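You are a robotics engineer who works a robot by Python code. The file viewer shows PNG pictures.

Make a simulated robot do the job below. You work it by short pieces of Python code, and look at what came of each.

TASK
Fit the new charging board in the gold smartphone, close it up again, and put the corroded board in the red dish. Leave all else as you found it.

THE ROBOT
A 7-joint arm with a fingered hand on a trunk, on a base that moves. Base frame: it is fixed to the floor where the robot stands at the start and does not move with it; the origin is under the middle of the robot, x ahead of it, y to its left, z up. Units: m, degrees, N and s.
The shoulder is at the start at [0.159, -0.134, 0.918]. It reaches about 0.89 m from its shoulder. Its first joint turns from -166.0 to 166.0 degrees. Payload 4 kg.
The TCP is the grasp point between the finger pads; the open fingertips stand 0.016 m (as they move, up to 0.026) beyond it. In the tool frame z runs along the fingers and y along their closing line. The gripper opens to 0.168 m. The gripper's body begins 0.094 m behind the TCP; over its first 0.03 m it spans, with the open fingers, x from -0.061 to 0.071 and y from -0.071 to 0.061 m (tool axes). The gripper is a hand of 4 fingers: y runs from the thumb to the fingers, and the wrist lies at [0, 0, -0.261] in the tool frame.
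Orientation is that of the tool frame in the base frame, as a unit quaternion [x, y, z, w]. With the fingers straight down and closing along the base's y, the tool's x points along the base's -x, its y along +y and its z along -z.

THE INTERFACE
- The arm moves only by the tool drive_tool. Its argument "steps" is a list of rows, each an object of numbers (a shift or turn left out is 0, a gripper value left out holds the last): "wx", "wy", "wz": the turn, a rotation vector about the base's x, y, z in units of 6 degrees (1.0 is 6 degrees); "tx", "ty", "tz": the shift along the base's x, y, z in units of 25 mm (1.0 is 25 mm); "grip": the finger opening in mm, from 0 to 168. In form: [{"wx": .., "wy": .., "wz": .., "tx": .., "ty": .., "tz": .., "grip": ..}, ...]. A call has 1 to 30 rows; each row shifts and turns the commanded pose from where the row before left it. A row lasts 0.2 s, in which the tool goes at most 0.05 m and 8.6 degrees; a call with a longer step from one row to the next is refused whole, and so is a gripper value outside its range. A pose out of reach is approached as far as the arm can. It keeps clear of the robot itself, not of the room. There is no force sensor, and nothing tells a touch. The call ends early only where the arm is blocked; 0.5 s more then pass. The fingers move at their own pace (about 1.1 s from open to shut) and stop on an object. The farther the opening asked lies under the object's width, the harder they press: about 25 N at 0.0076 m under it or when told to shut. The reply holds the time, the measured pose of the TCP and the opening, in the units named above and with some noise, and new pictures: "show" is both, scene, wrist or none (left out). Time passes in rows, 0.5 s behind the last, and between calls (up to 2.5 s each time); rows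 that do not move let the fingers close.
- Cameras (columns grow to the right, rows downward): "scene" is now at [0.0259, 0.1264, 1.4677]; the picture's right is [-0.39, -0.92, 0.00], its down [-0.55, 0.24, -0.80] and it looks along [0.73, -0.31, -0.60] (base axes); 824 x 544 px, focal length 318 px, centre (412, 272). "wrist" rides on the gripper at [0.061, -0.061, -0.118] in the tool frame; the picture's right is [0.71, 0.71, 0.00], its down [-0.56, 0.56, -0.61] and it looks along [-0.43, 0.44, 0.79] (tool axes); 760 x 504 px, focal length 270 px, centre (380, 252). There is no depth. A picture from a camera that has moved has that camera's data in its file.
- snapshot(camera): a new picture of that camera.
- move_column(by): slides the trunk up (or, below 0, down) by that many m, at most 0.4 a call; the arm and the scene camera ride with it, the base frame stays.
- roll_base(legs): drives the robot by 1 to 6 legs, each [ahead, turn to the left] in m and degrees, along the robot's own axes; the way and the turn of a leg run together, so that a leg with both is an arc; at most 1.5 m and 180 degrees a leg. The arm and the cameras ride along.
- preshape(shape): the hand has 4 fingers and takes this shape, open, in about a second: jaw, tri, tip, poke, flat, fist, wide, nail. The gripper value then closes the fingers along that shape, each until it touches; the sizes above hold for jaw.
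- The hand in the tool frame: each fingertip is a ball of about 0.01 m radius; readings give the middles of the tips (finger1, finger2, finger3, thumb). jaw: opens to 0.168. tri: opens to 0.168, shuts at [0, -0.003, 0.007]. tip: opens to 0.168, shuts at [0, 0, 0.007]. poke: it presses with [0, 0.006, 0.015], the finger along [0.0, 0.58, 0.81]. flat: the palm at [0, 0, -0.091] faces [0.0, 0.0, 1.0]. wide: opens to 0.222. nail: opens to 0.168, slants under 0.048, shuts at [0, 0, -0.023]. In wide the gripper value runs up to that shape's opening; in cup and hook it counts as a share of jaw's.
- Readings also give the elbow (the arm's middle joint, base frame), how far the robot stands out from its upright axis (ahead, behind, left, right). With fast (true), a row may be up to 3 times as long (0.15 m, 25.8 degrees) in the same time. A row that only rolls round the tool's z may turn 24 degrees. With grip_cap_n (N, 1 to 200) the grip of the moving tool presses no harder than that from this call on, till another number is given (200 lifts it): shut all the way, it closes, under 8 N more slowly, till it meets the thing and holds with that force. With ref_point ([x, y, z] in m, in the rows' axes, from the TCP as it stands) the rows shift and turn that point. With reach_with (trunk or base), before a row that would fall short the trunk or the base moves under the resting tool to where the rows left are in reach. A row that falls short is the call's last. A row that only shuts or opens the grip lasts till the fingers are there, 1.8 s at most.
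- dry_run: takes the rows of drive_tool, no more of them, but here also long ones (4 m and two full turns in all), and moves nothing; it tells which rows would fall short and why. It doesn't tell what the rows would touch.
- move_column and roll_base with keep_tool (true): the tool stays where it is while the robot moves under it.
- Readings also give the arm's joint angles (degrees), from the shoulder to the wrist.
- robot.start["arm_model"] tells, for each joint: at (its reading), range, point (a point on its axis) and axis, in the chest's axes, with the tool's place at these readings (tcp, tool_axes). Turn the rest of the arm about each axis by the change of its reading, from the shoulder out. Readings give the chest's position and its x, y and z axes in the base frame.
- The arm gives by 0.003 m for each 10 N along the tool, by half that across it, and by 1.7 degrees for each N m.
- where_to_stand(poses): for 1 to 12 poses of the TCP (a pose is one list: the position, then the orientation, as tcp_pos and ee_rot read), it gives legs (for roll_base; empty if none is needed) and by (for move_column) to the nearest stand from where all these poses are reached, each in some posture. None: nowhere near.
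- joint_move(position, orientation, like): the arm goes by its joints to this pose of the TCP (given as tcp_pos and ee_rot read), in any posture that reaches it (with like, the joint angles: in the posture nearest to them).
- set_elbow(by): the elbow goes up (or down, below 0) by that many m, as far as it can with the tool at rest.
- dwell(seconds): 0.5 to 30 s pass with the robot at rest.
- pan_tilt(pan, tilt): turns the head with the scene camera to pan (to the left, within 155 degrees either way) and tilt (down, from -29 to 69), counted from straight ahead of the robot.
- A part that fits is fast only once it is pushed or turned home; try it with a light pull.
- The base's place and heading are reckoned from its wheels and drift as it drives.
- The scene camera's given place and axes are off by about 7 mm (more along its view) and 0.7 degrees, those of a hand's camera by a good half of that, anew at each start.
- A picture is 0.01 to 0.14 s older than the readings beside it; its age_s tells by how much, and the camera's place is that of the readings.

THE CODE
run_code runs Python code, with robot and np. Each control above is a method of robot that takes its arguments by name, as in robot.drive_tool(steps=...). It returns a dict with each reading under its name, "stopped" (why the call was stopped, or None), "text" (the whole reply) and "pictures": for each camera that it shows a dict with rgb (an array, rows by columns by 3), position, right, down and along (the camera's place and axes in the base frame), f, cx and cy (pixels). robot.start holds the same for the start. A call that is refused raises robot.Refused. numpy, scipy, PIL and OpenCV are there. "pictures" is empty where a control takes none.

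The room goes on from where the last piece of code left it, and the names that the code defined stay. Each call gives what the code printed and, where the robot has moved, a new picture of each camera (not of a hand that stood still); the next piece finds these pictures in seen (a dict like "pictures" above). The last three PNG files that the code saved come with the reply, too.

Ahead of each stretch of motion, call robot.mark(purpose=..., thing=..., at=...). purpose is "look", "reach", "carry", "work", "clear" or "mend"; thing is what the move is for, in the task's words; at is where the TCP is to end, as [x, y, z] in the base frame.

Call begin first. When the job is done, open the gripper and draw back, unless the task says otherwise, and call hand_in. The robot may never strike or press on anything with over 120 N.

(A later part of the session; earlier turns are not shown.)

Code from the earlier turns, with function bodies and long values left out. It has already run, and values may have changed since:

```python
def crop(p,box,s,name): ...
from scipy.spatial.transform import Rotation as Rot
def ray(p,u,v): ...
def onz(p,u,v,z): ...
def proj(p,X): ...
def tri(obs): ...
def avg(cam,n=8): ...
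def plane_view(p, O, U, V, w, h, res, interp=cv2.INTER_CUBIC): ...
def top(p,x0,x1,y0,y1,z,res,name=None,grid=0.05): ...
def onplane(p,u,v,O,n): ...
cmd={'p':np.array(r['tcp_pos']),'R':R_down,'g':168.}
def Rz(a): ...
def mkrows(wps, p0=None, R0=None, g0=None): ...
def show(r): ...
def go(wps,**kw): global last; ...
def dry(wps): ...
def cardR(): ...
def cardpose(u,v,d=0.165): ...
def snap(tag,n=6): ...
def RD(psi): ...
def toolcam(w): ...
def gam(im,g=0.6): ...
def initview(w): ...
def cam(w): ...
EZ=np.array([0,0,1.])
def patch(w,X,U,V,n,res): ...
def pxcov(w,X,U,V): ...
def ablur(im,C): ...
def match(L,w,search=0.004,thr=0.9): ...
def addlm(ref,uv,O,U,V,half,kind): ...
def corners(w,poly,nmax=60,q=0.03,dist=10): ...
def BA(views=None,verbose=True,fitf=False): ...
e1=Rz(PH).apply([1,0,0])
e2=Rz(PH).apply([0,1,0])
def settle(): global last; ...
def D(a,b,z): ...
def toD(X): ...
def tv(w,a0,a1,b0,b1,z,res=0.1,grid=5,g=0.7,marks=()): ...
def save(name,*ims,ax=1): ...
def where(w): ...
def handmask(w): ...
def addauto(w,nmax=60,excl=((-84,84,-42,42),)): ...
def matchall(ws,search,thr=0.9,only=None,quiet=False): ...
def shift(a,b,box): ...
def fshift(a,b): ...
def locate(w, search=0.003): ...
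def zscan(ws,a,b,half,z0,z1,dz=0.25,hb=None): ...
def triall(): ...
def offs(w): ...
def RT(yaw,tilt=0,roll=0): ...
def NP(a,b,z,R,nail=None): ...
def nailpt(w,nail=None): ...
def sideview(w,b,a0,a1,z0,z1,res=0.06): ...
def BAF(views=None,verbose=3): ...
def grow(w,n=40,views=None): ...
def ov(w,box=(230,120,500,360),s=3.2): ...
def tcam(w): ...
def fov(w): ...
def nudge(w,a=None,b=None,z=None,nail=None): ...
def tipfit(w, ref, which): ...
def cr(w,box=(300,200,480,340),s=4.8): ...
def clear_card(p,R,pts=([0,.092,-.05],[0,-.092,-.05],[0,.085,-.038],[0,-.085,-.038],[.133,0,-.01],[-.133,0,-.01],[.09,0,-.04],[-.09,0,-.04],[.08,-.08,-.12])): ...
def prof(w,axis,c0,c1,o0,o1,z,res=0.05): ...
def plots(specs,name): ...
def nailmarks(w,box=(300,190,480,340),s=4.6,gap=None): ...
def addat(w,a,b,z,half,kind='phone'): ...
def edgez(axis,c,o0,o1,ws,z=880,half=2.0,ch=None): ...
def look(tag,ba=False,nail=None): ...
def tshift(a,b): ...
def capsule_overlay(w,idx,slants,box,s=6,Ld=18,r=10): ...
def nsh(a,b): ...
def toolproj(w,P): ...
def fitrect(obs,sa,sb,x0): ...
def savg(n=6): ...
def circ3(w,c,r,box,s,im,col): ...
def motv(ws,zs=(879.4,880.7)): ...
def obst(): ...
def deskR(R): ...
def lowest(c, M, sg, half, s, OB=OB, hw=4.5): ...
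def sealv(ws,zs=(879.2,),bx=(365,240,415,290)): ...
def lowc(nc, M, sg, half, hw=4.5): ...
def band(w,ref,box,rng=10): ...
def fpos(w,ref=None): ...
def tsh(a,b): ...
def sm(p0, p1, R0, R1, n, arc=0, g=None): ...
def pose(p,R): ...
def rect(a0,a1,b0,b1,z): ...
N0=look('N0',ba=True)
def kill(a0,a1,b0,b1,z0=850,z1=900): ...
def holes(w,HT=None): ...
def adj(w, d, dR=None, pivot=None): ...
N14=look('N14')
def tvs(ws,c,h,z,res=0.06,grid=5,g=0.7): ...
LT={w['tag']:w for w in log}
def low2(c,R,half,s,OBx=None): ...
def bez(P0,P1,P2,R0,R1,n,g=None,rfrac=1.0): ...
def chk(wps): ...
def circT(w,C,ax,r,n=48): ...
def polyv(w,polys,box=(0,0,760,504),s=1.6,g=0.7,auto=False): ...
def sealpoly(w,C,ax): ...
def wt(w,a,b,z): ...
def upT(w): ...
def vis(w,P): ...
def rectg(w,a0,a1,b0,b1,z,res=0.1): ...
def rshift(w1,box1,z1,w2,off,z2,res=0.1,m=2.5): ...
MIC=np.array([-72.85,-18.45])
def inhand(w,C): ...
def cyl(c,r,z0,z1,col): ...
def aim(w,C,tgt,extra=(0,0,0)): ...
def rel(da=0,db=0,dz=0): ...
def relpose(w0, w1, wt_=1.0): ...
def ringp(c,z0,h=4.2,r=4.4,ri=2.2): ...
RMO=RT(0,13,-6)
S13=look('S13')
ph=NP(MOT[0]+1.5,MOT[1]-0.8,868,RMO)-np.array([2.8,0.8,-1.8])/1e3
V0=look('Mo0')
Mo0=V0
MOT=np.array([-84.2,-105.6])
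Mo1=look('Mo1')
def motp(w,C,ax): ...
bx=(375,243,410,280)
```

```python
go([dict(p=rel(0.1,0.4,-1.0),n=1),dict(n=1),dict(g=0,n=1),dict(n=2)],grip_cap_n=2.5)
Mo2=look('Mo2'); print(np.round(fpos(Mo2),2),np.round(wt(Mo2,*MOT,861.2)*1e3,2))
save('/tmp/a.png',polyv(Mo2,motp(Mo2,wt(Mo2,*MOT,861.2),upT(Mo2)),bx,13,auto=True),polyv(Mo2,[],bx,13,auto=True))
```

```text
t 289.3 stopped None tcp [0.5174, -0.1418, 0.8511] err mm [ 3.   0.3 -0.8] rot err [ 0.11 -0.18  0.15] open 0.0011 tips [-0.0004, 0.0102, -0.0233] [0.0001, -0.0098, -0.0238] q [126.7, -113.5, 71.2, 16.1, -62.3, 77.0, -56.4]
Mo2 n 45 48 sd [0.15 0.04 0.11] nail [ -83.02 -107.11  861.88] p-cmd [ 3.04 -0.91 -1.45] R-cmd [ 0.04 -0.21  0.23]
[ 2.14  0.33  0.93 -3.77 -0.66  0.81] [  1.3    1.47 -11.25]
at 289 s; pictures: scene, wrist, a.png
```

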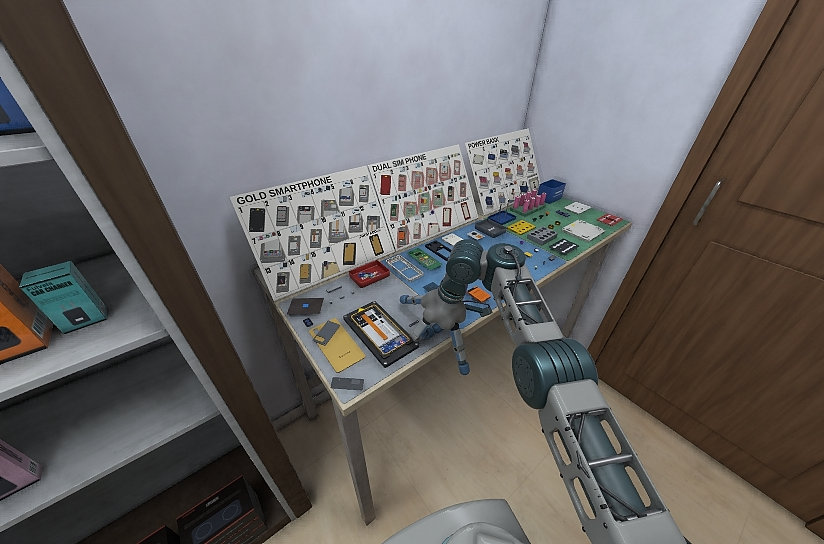

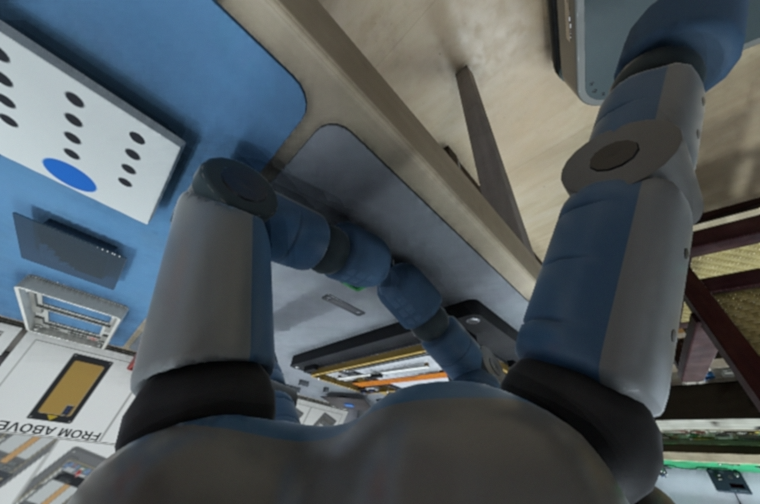

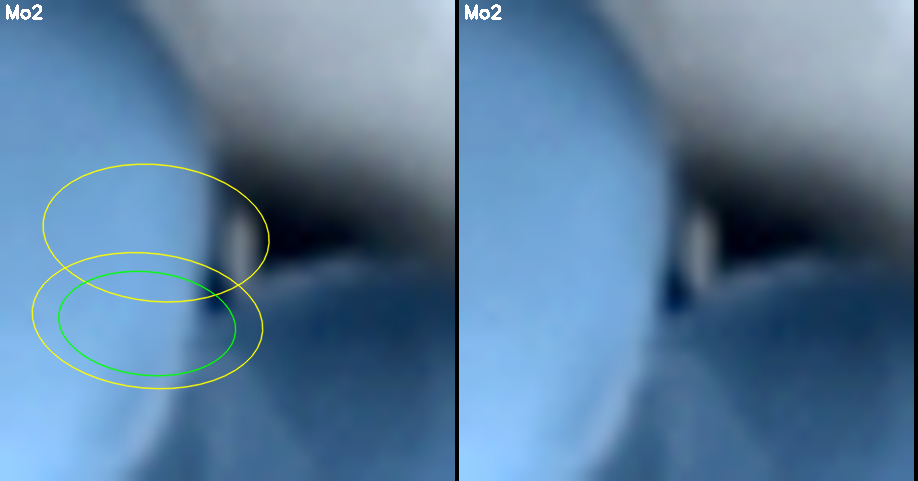

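```python
MT=np.array([1.3,0.45,-11.25])/1e3; upM=upT(Mo2); POC=np.array([-70.9,24.45])
robot.mark(purpose='carry',thing='vibration motor',at=[float(x) for x in D(POC[0],POC[1],875.4)-RMO.apply(MT)])
go([dict(p=rel(0,0,4),n=2),dict(p=rel(0,2,14),n=2)])
Mo3=look('Mo3'); print(np.round(fpos(Mo3),2))
save('/tmp/a.png',polyv(Mo3,motp(Mo3,MT,upM),bx,13,auto=True),polyv(Mo3,[],bx,13,auto=True))
save('/tmp/b.png',*[tv(w,-81,-60,14,35,876.5,0.05,5,marks=[POC]) for w in(N14,)],tv(N0,-81+157.7,-60+157.7,14-108.9,35-108.9,863.5,0.05,5,marks=[POC+[157.7,-108.9]]))
```

```text
t 290.5 stopped None tcp [0.5162, -0.1386, 0.8629] err mm [ 2.3  1.6 -3. ] rot err [ 0.11 -0.18  0.15] open 0.0011 tips [-0.0004, 0.0102, -0.0233] [0.0001, -0.0098, -0.0238] q [125.8, -113.0, 68.5, 18.5, -62.8, 77.1, -55.4]
Mo3 n 61 69 sd [0.11 0.04 0.1 ] nail [ -83.55 -103.79  875.06] p-cmd [ 2.2   0.23 -2.27] R-cmd [ 0.02 -0.23  0.23]
[ 2.11  0.19  0.92 -4.04 -0.98  0.86]
at 291 s; pictures: scene, wrist, a.png, b.png
```

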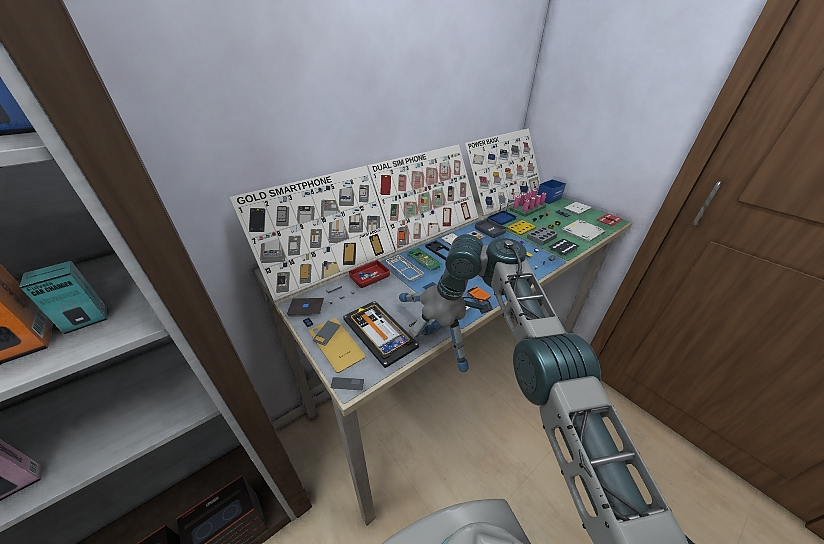

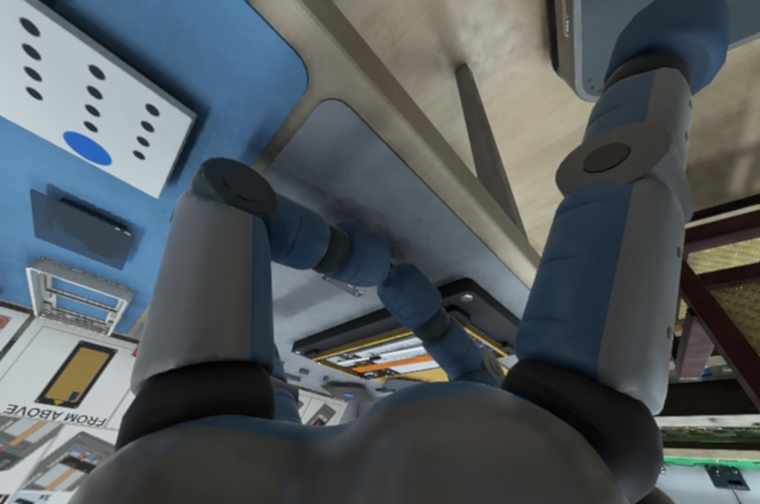

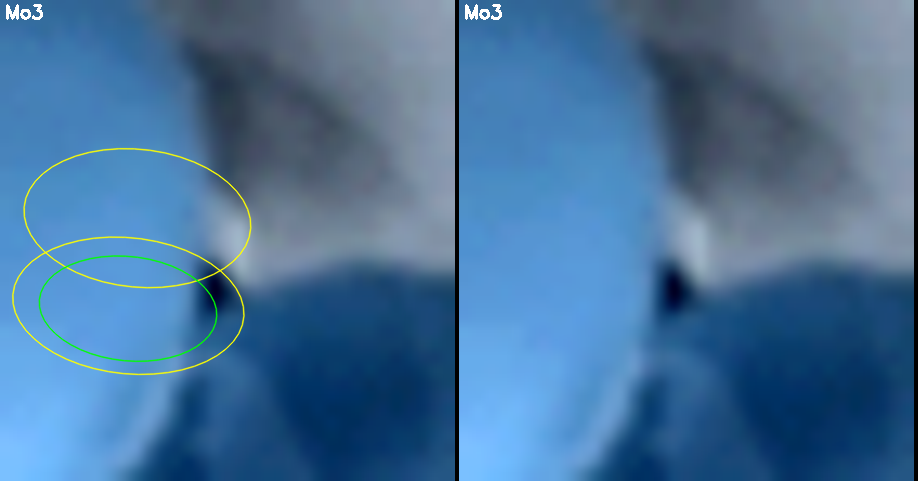

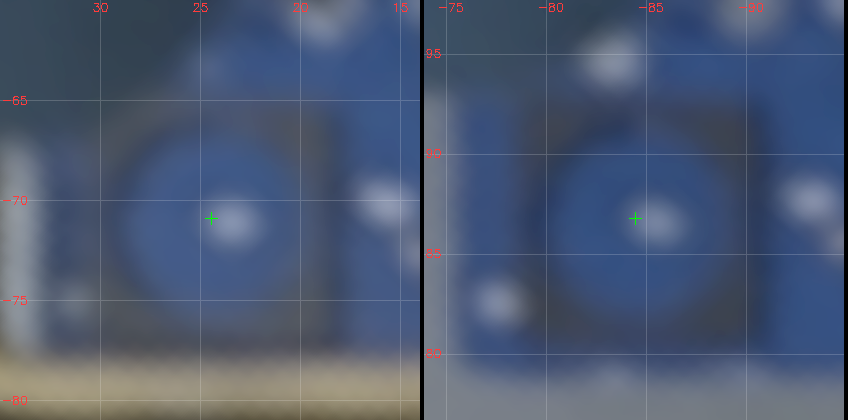

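```python
POC=np.array([-71.15,24.4]); MT=np.array([1.35,0.45,-11.4])/1e3
pt=D(POC[0],POC[1],879.5)-RMO.apply(MT)-np.array([2.4,0.6,-1.8])/1e3
p0=cmd['p'].copy()
def cub(P0,P1,P2,P3,R0,R1,n,g=None,r0=0.0,r1=1.0):
    out=[]; rv=(R1*R0.inv()).as_rotvec()
    for i in range(1,n+1):
        u=i/n; s=u*u*(3-2*u)*0.4+0.6*u; r=np.clip((u-r0)/(r1-r0),0,1)
        out.append(dict(p=(1-s)**3*P0+3*s*(1-s)**2*P1+3*s*s*(1-s)*P2+s**3*P3,R=Rot.from_rotvec(rv*r)*R0,n=1))
    if g is not None: out[0]['g']=g
    return out
wps=cub(p0,p0+EZ*0.026+e2*0.02,pt+EZ*0.024-e2*0.004,pt,RMO,RMO,10)
print([np.round(toD(w['p']+RMO.apply(MT))).tolist() for w in wps])
go(wps)
Mo4=look('Mo4'); print(np.round(inhand(Mo4,MT),2),np.round(fpos(Mo4),2))
save('/tmp/a.png',polyv(Mo4,motp(Mo4,MT,upM)+cyl(POC,4.85,876.5,876.5,(255,0,0)),(370,236,410,280),13,auto=True),polyv(Mo4,[],(370,236,410,280),13,auto=True))
```

```text
[[-87.0, -97.0, 882.0], [-86.0, -87.0, 887.0], [-85.0, -73.0, 892.0], [-83.0, -54.0, 896.0], [-80.0, -33.0, 898.0], [-78.0, -13.0, 897.0], [-76.0, 4.0, 895.0], [-75.0, 15.0, 891.0], [-74.0, 22.0, 886.0], [-74.0, 24.0, 881.0]]
t 293.1 stopped None tcp [0.4968, -0.0121, 0.8685] err mm [ 2.6  1.5 -2. ] rot err [0.19 0.18 0.07] open 0.0011 tips [-0.0004, 0.0102, -0.0233] [-0.0002, -0.0104, -0.0227] q [130.2, -130.7, 68.5, 15.0, -64.3, 79.8, -40.2]
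Mo4 n 42 45 sd [0.09 0.09 0.12] nail [-70.36  24.18 880.18] p-cmd [ 1.87  0.77 -1.77] R-cmd [0.13 0.16 0.12]
[-71.6   24.67 879.54] [ 2.16  0.1   0.95 -3.06 -0.    0.95]
at 293 s; pictures: scene, wrist, a.png
```

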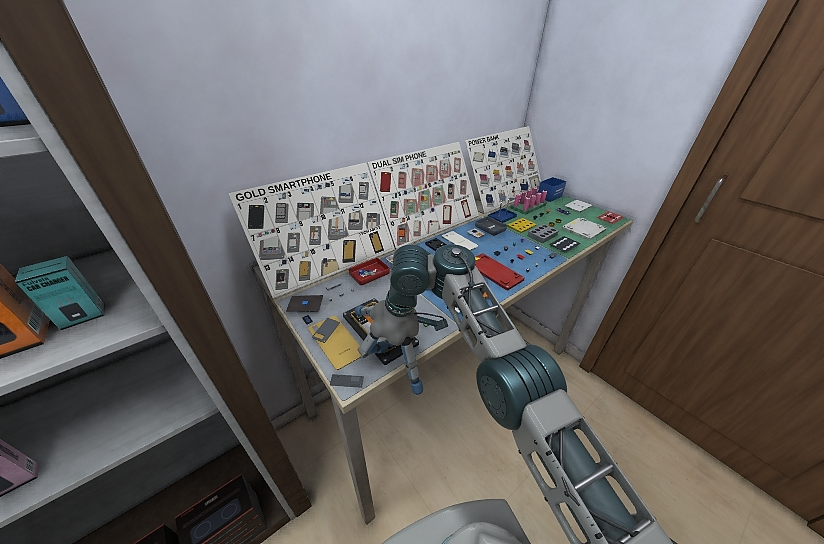

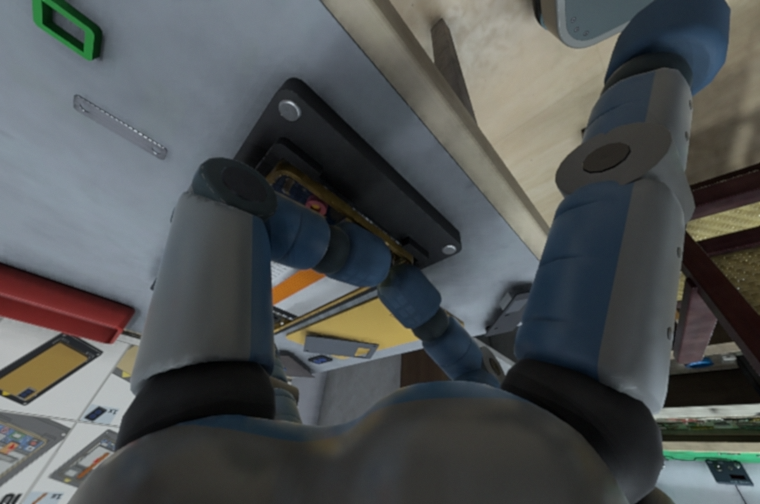

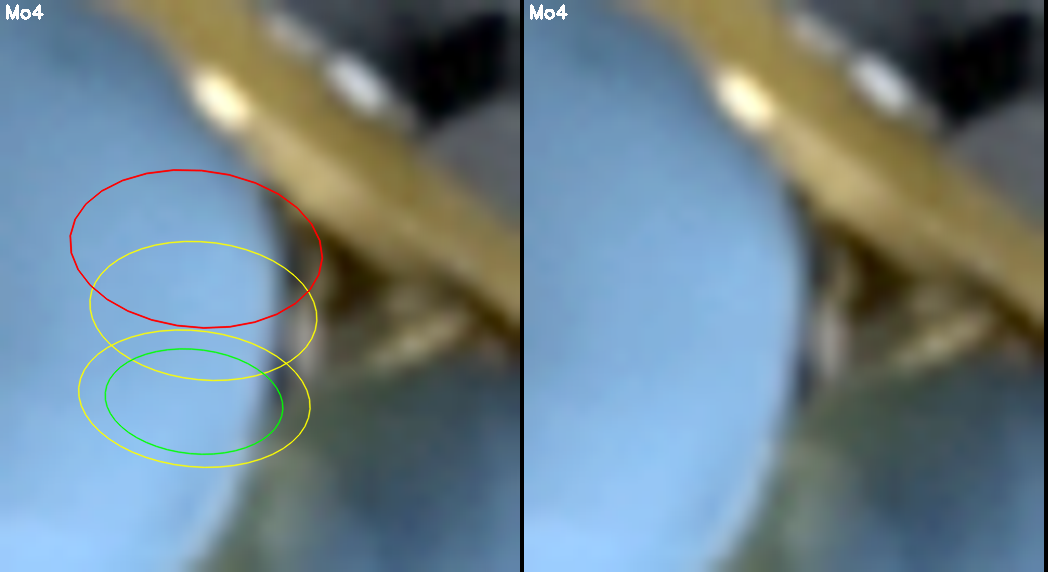

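```python
go([dict(p=rel(0.1,-0.15,-3.0),n=3)])
Mo5=look('Mo5'); print(np.round(inhand(Mo5,MT),2),np.round(inhand(relpose(Mo4,Mo5),MT),2),np.round(fpos(Mo5),2))
```

```text
t 294.1 stopped None tcp [0.497, -0.012, 0.8662] err mm [ 2.7  1.8 -1.3] rot err [0.2  0.07 0.07] open 0.0008 tips [-0.0004, 0.0102, -0.0233] [-0.0002, -0.0104, -0.0227] q [130.5, -130.9, 69.1, 14.4, -64.3, 79.8, -40.3]
Mo5 n 43 44 sd [0.1  0.08 0.13] nail [-70.01  23.98 877.33] p-cmd [ 2.11  0.8  -1.61] R-cmd [0.17 0.17 0.14]
[-71.25  24.47 876.69] [-71.21  24.61 876.62] [ 2.12  0.14  0.96 -3.07 -0.14  0.94]
at 294 s; pictures: scene, wrist
```

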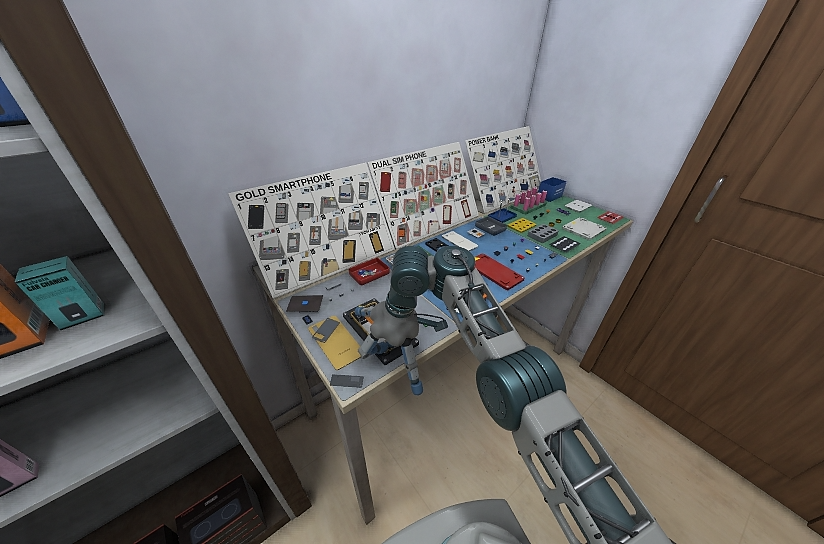

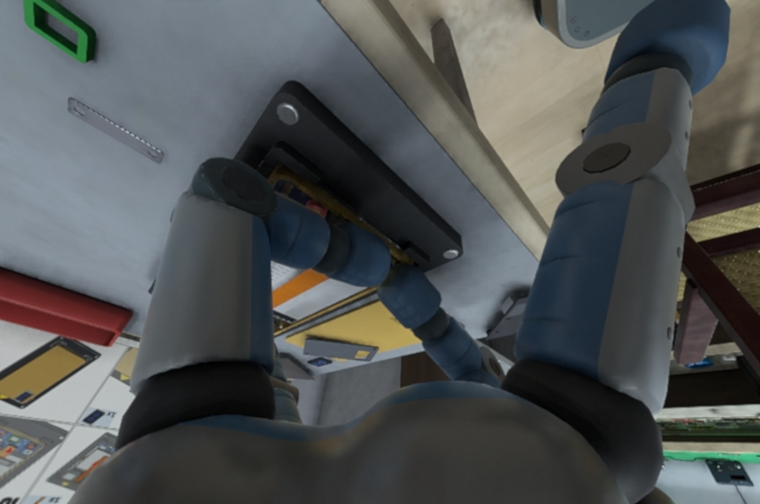

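```python
go([dict(p=rel(0,-0.05,-2.2),n=2)])
Mo6=look('Mo6'); print(np.round(inhand(Mo6,MT),2),np.round(inhand(relpose(Mo4,Mo6),MT),2),np.round(fpos(Mo6),2))
save('/tmp/a.png',*[polyv(w,motp(w,MT,upM),(375,243,410,280),13,auto=True) for w in(Mo5,Mo6)])
```

```text
t 294.6 stopped None tcp [0.497, -0.0121, 0.8658] err mm [2.7 1.7 0.5] rot err [0.2  0.07 0.07] open 0.0015 tips [0.0001, 0.0097, -0.0238] [-0.0002, -0.0095, -0.024] q [130.5, -130.9, 69.2, 14.3, -64.3, 79.7, -40.3]
Mo6 n 42 43 sd [0.09 0.08 0.13] nail [-70.01  23.94 876.94] p-cmd [2.11 0.82 0.2 ] R-cmd [0.2  0.17 0.12]
[-71.25  24.43 876.3 ] [-71.23  24.52 876.28] [ 2.04  0.08  0.96 -2.88 -0.35  0.93]
at 295 s; pictures: scene, wrist, a.png
```

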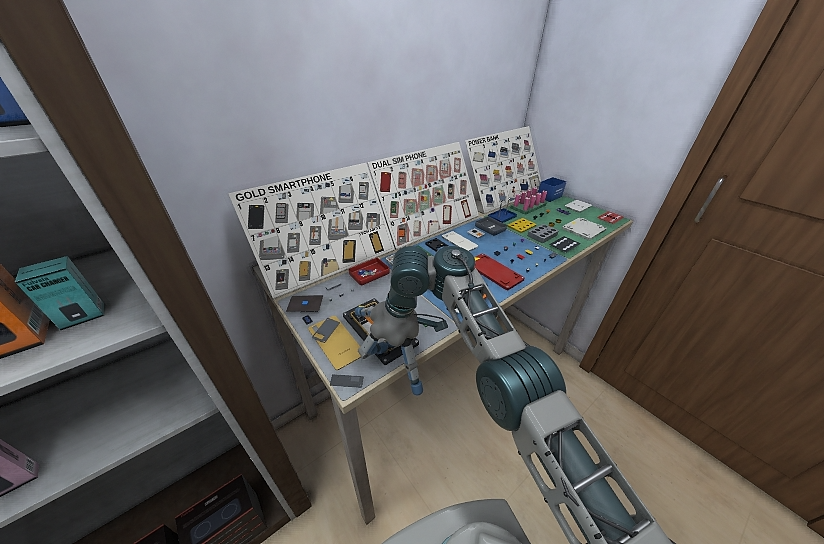

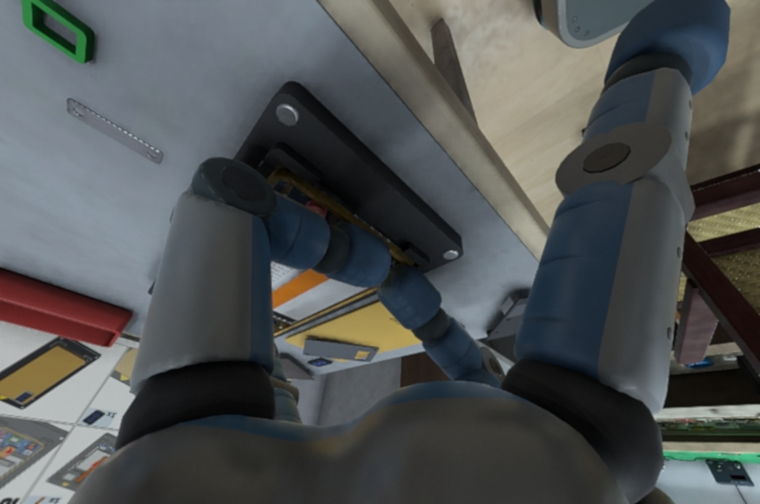

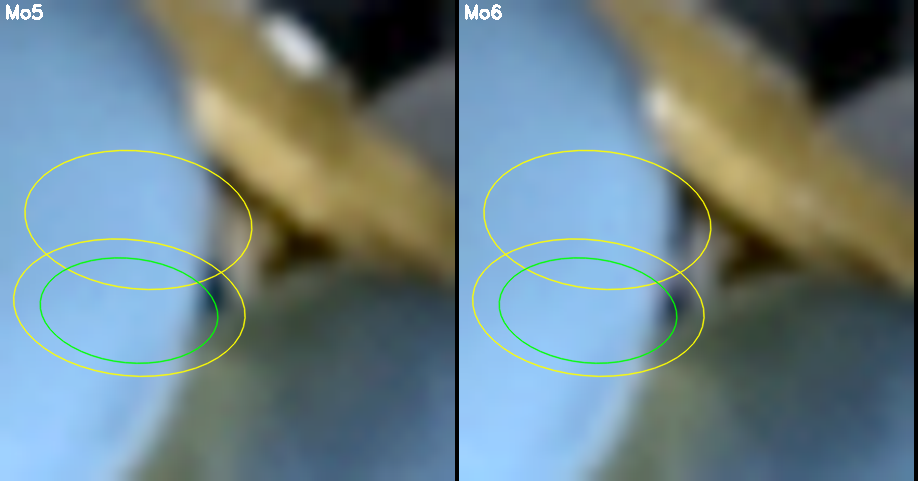

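```python
robot.mark(purpose='clear',thing='vibration motor',at=[float(x) for x in rel(0,0,5)])
go([dict(p=rel(0,0,0.8),g=4.8,n=1),dict(n=3),dict(p=rel(0,0,6.5),n=2)])
Mo7=look('Mo7'); print(np.round(fpos(Mo7),2))
def seatmot(w): return motp(w,wt(w,*POC,875.4),upT(w))
save('/tmp/a.png',*[polyv(w,seatmot(w),(372,240,410,282),12,auto=True) for w in(Mo7,LT['M17'],LT['M0'])])
```

```text
t 296.3 stopped None tcp [0.4956, -0.0137, 0.8686] err mm [ 1.3  0.1 -3.2] rot err [0.19 0.18 0.07] open 0.0054 tips [-0.0009, 0.0118, -0.0244] [0.0001, -0.0118, -0.0244] q [130.1, -130.6, 68.3, 15.2, -64.4, 79.8, -40.1]
Mo7 n 41 44 sd [0.09 0.09 0.12] nail [-70.42  23.97 880.38] p-cmd [ 1.7   0.73 -2.87] R-cmd [0.16 0.22 0.13]
[-0.1  -0.33  0.97 -1.07 -0.47  0.96]
at 296 s; pictures: scene, wrist, a.png
```

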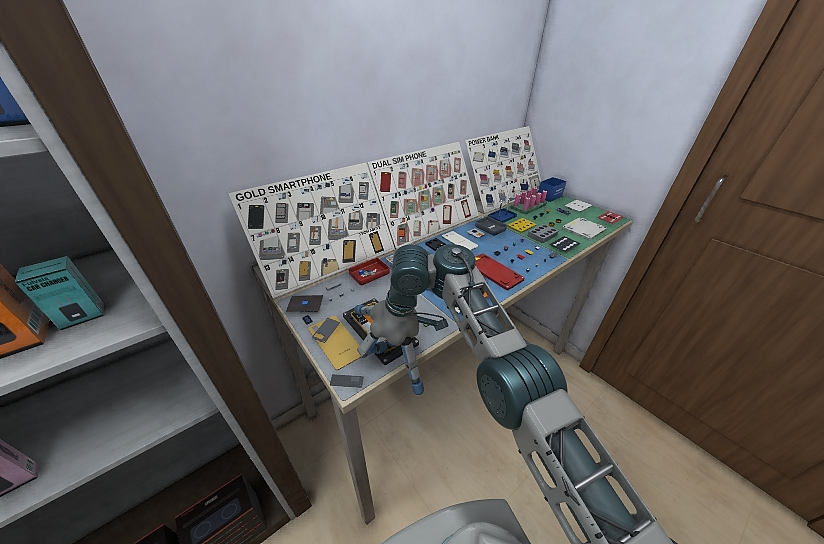

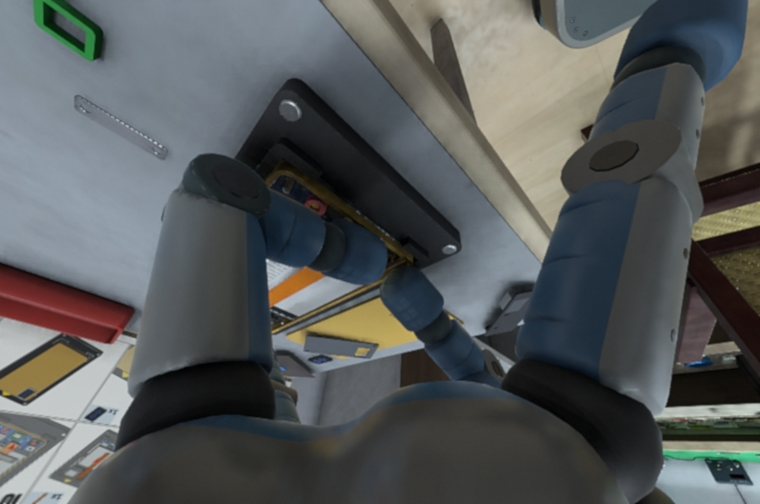

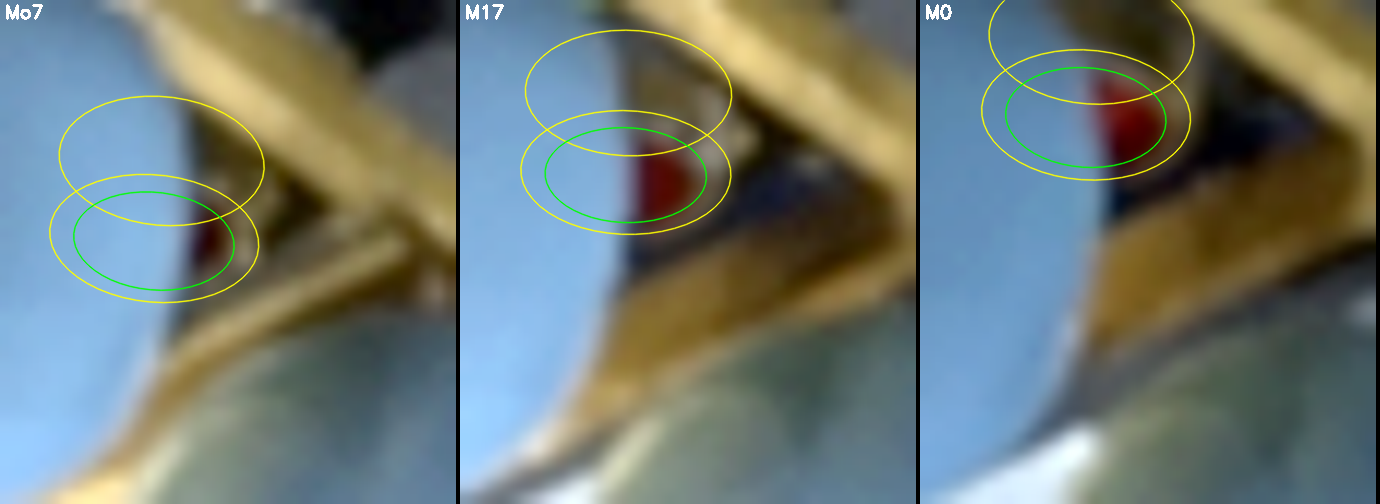

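```python
robot.mark(purpose='work',thing='vibration motor',at=[float(x) for x in rel(0,0,-1.5)])
go([dict(p=rel(0,0,1.5),n=1),dict(g=0,n=1),dict(p=rel(0,0,-3),n=2),dict(p=rel(0,0,-5.8),n=2),dict(n=1)],grip_cap_n=3)
Mo8=look('Mo8'); print(np.round(fpos(Mo8),2))
for s in(0,1,2): print('gasket',s,low2((-72.4,-0.35),RT(0,13),7.0,s),low2((-72.4,-0.35),RT(0,13),9.0,s))
```

```text
t 298.3 stopped None tcp [0.4964, -0.0127, 0.8668] err mm [2.1 1.1 0.8] rot err [0.2  0.07 0.07] open 0.0 tips [-0.0005, 0.0086, -0.0228] [-0.0002, -0.0067, -0.0237] q [130.3, -130.7, 68.9, 14.5, -64.5, 79.8, -40.1]
Mo8 n 43 44 sd [0.1  0.09 0.14] nail [-70.09  23.63 878.5 ] p-cmd [2.13 0.49 1.06] R-cmd [0.17 0.1  0.14]
[ 4.7   0.47  0.95 -5.2  -0.06  0.96]
gasket 0 [np.float64(878.02), np.float64(878.02)] [np.float64(878.02), np.float64(878.02)]
gasket 1 [np.float64(877.29), np.float64(877.29)] [np.float64(877.29), np.float64(877.29)]
gasket 2 [np.float64(876.41), np.float64(876.41)] [np.float64(876.41), np.float64(876.41)]
at 299 s; pictures: scene, wrist
```

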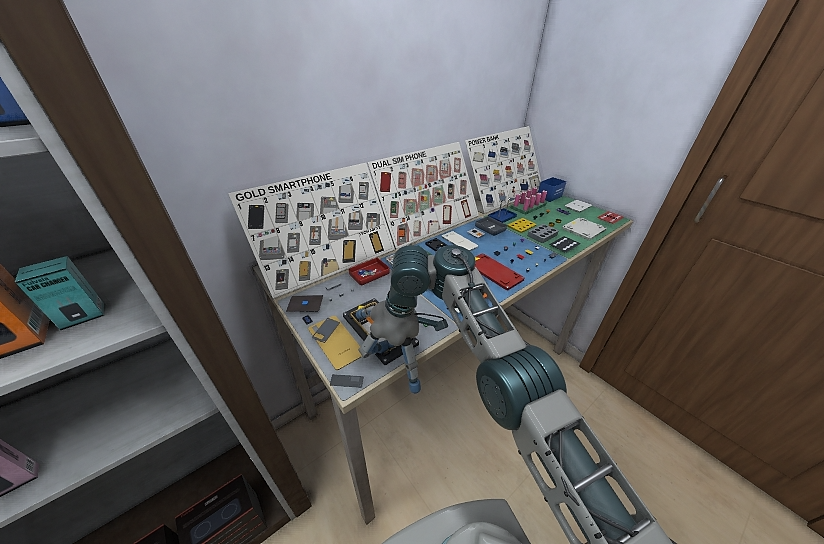

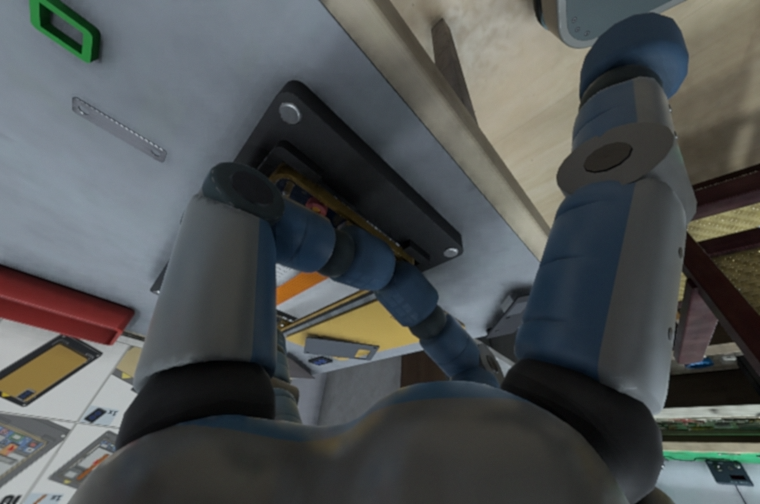

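```python
RGA=RT(0,13); GAS=np.array([-61.2,-105.6])
robot.mark(purpose='reach',thing='green USB gasket',at=[float(x) for x in NP(GAS[0]+1.2,GAS[1]-0.8,862.2,RGA)])
Rm=RT(0,13,-3)
go([dict(p=rel(0,0,7),n=1),dict(p=rel(0,-3,17),n=1,g=10),dict(p=rel(1,-14,27),R=RT(0,13,-4.5),n=1),dict(p=rel(2,-28,32),R=Rm,n=1)])
Ga0=look('Ga0')
save('/tmp/a.png',tv(Ga0,-84,-56,-28,36,879.4,0.06,5,marks=[POC,MIC,(-72.4,-0.35)]),tv(LT['Y7'],-84,-56,-28,36,879.4,0.06,5,marks=[POC,MIC,(-72.4,-0.35)]),ax=0)
```

```text
t 300.6 stopped None tcp [0.5059, -0.0392, 0.8951] err mm [ 2.5  1.2 -2.9] rot err [-0.06 -0.04  0.24] open 0.0097 tips [0.0002, 0.0155, -0.0233] [0.0004, -0.014, -0.023] q [125.0, -125.3, 64.1, 17.2, -63.0, 83.1, -41.6]
Ga0 n 74 80 sd [0.09 0.13 0.16] nail [-66.95  -3.51 906.98] p-cmd [ 3.18  0.98 -2.52] R-cmd [-0.06  0.11  0.21]
at 301 s; pictures: scene, wrist, a.png
```

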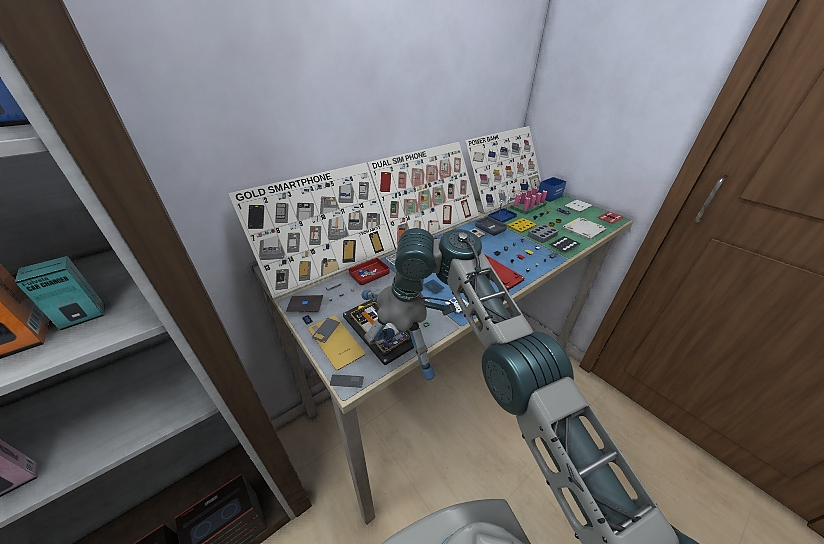

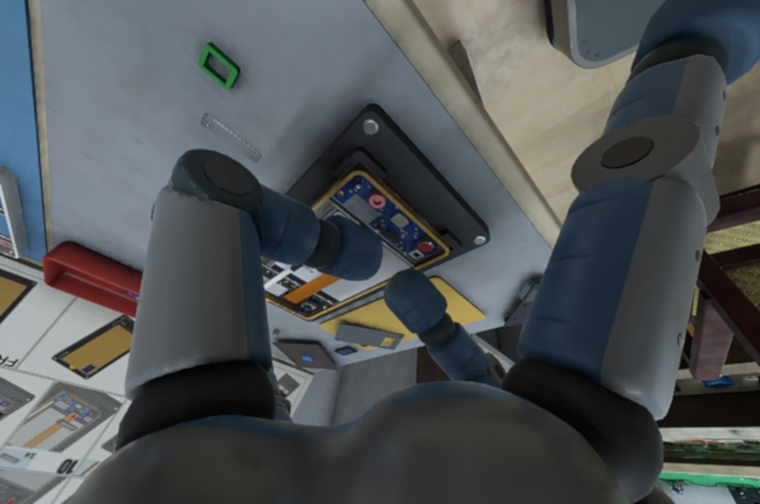

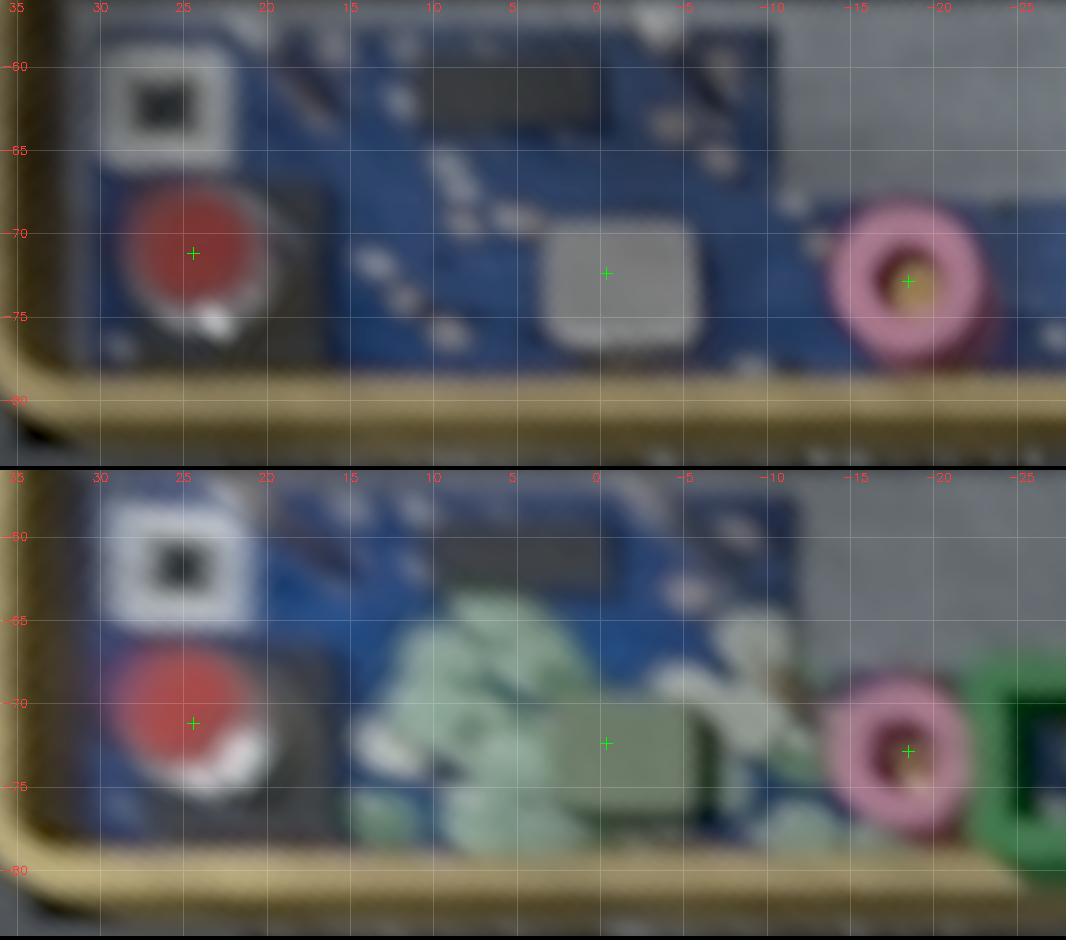

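```python
ph=NP(GAS[0]+1.2,GAS[1]-0.8,868.5,RGA)-np.array([3.2,0.2,-1.8])/1e3
go(bez(cmd['p'],np.r_[ph[:2],cmd['p'][2]+0.002],ph,cmd['R'],RGA,6,rfrac=0.6))
Ga1=look('Ga1'); print(np.round(fpos(Ga1),2))
save('/tmp/a.png',*tvs([Ga1,Ga0,S13,Mo4],GAS,10,865.4))
```

```text
t 302.4 stopped None tcp [0.5392, -0.1352, 0.8563] err mm [ 2.6  2.7 -2.5] rot err [-0.05 -0.1  -0.  ] open 0.0098 tips [0.0002, 0.0155, -0.0233] [0.0004, -0.014, -0.023] q [119.3, -111.0, 73.4, 7.3, -62.4, 84.3, -50.3]
Ga1 n 49 57 sd [0.09 0.05 0.09] nail [ -60.63 -104.94  867.89] p-cmd [ 2.22  1.45 -2.41] R-cmd [0.   0.   0.02]
[-2.78 -0.68  0.95  0.41 -1.55  0.81]
at 302 s; pictures: scene, wrist, a.png
```

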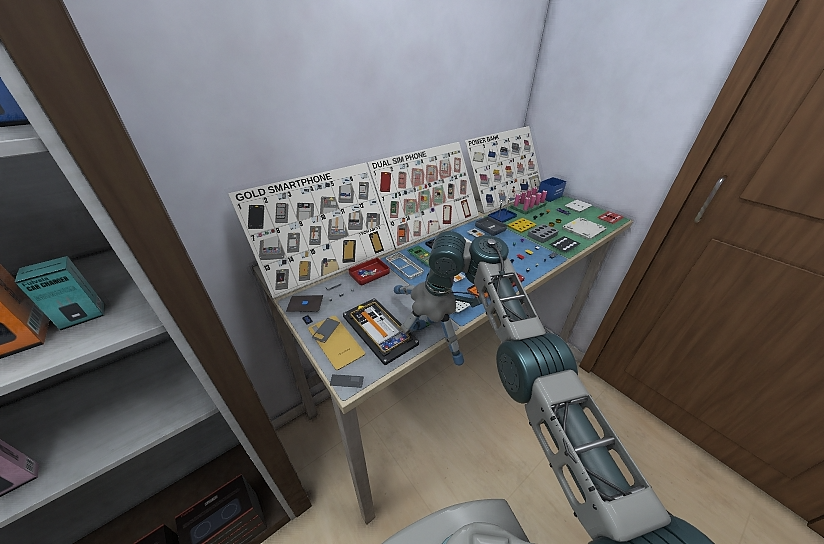

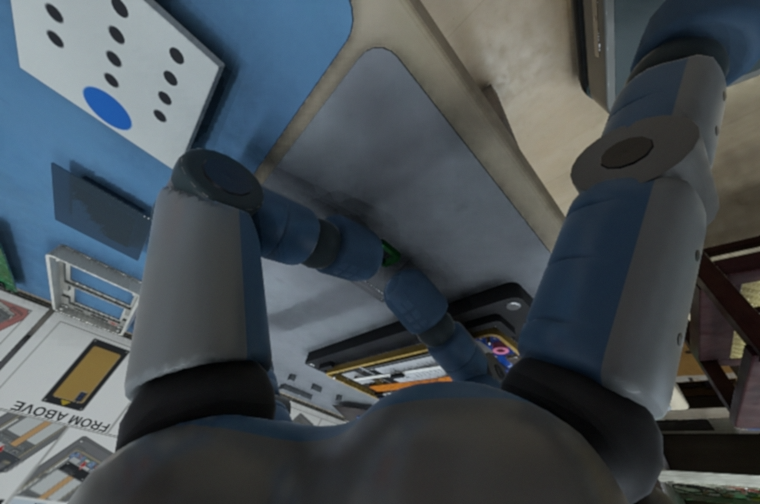

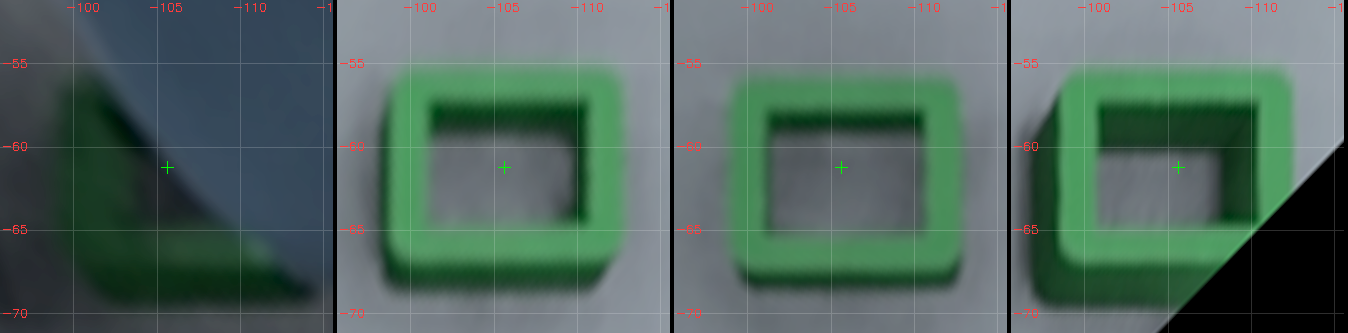

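```python
GAS=np.array([-61.3,-105.7])
go([dict(p=nudge(Ga1,-60.3,-106.2,866.2),n=1),dict(p=nudge(Ga1,-60.3,-106.2,861.6),n=2)])
Ga2=look('Ga2'); print(np.round(fpos(Ga2),2),np.round(wt(Ga2,*GAS,861.2)*1e3,2))
def boxT(w,C,Rp,sa,sb,h,col):
    # Rp: part axes (a,b,up) as columns in the tool frame
    return ([w['p']+w['R'].apply(np.array(C)+Rp@np.array([i*sa/2,j*sb/2,h])/1e3) for i,j in((-1,-1),(-1,1),(1,1),(1,-1))],col)
def axT(w,yaw=0): 
    c,s=np.cos(np.radians(yaw)),np.sin(np.radians(yaw)); return w['R'].inv().apply(np.array([c*e1+s*e2,-s*e1+c*e2,EZ])).T
def gasp(w,C,Rp): return [boxT(w,C,Rp,11.7,13.9,0,(255,255,0)),boxT(w,C,Rp,11.7,13.9,4.2,(255,0,255)),boxT(w,C,Rp,7.5,9.6,4.2,(255,0,255))]
bx=(372,243,412,283)
save('/tmp/a.png',*[polyv(w,gasp(w,wt(w,*GAS,861.2),axT(w)),bx,13,auto=True) for w in(Ga1,Ga2)])
```

```text
t 303.3 stopped None tcp [0.5391, -0.1382, 0.851] err mm [ 1.9  0.8 -1.5] rot err [-0.05 -0.1  -0.  ] open 0.0098 tips [0.0002, 0.0155, -0.0233] [0.0004, -0.014, -0.023] q [119.3, -110.8, 74.4, 6.3, -62.3, 84.2, -50.5]
Ga2 n 48 56 sd [0.12 0.06 0.12] nail [ -60.3  -106.88  863.6 ] p-cmd [ 2.4   0.79 -0.41] R-cmd [-0.01 -0.01  0.02]
[-2.79 -0.86  0.94  0.34 -1.57  0.8 ] [ 1.52  1.18 -9.69]
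at 303 s; pictures: scene, wrist, a.png
```

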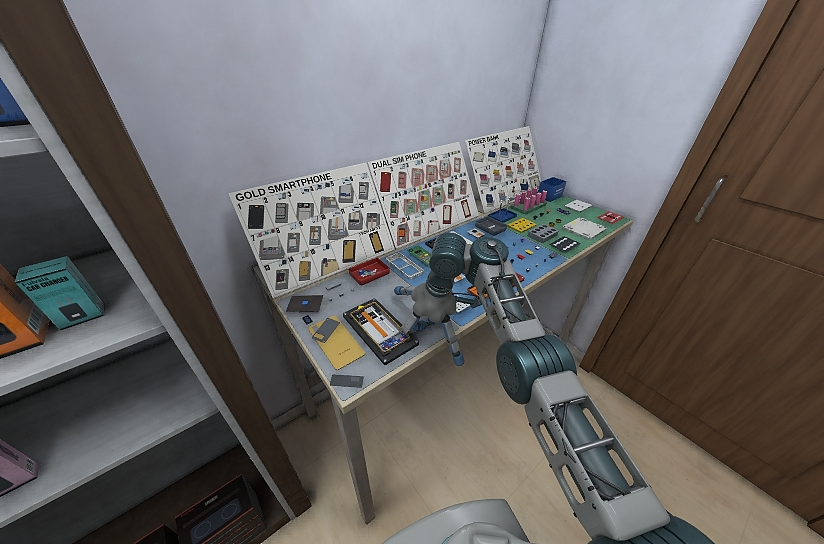

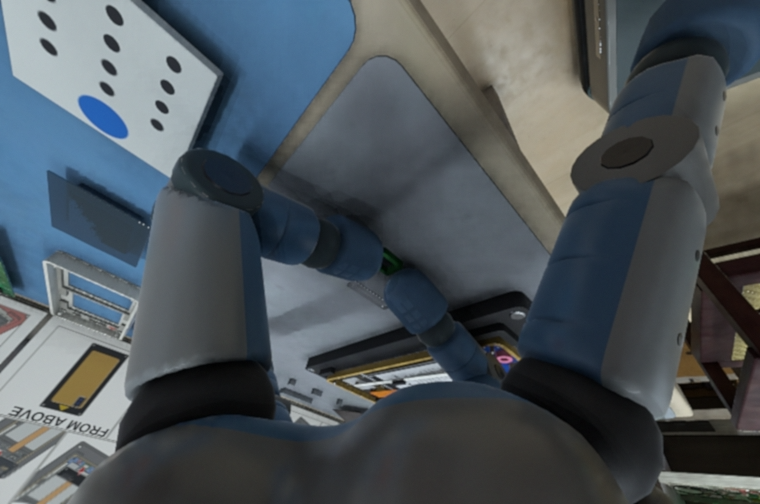

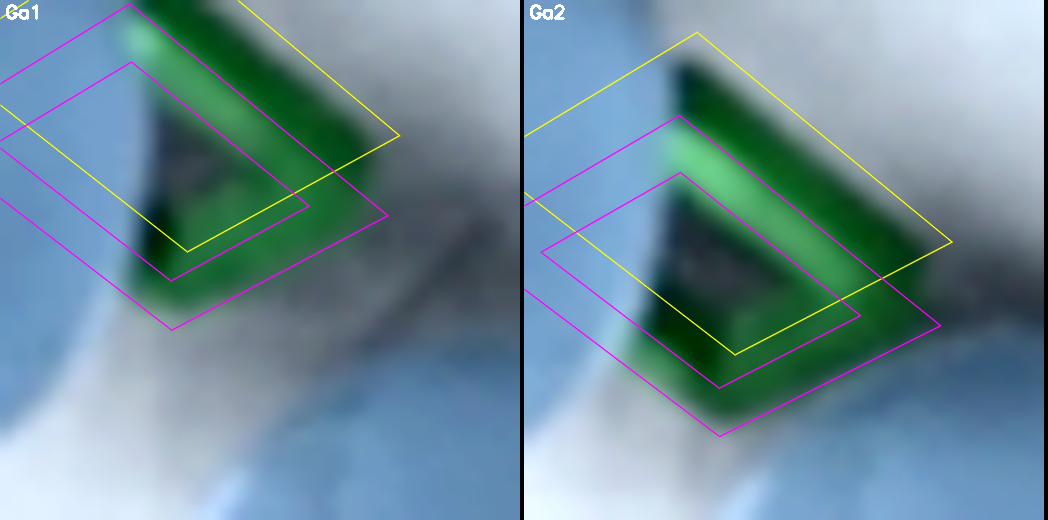

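```python
go([dict(p=rel(0,0.3,-1.7),n=1),dict(n=1)])
Ga3=look('Ga3'); print(np.round(fpos(Ga3),2),np.round(wt(Ga3,*GAS,861.2)*1e3,2))
if nailpt(Ga3)[2]<862.6:
    go([dict(g=0,n=1),dict(n=2)],grip_cap_n=2)
    Ga4=look('Ga4'); print(np.round(fpos(Ga4),2),np.round(wt(Ga4,*GAS,861.2)*1e3,2))
    save('/tmp/a.png',*[polyv(w,gasp(w,wt(w,*GAS,861.2),axT(w)),bx,13,auto=True) for w in(Ga3,Ga4)])
```

```text
t 303.8 stopped None tcp [0.5395, -0.1368, 0.8486] err mm [ 2.3  1.9 -2.2] rot err [-0.05 -0.1  -0.  ] open 0.0101 tips [0.0001, 0.0135, -0.0235] [0.0003, -0.0134, -0.0239] q [119.7, -111.2, 74.9, 5.8, -62.5, 84.2, -50.4]
Ga3 n 47 57 sd [0.1  0.05 0.09] nail [ -60.59 -106.76  861.72] p-cmd [ 2.17  0.54 -0.59] R-cmd [ 0.01 -0.04  0.  ]
[-2.74 -0.54  0.95  0.54 -1.41  0.81] [  0.8    1.06 -11.46]
t 304.9 stopped None tcp [0.5393, -0.1366, 0.8485] err mm [ 2.1  2.1 -2.3] rot err [-0.05 -0.1  -0.  ] open 0.0069 tips [-0.0003, 0.0127, -0.0241] [-0.0002, -0.0121, -0.0228] q [119.7, -111.2, 74.8, 5.9, -62.5, 84.2, -50.4]
Ga4 n 47 55 sd [0.08 0.04 0.08] nail [ -61.15 -106.25  861.43] p-cmd [ 1.49  0.89 -0.88] R-cmd [-0.02 -0.    0.02]
[-0.89 -0.41  0.97 -0.96 -1.39  0.86] [  0.19   0.55 -11.6 ]
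at 305 s; pictures: scene, wrist, a.png
```

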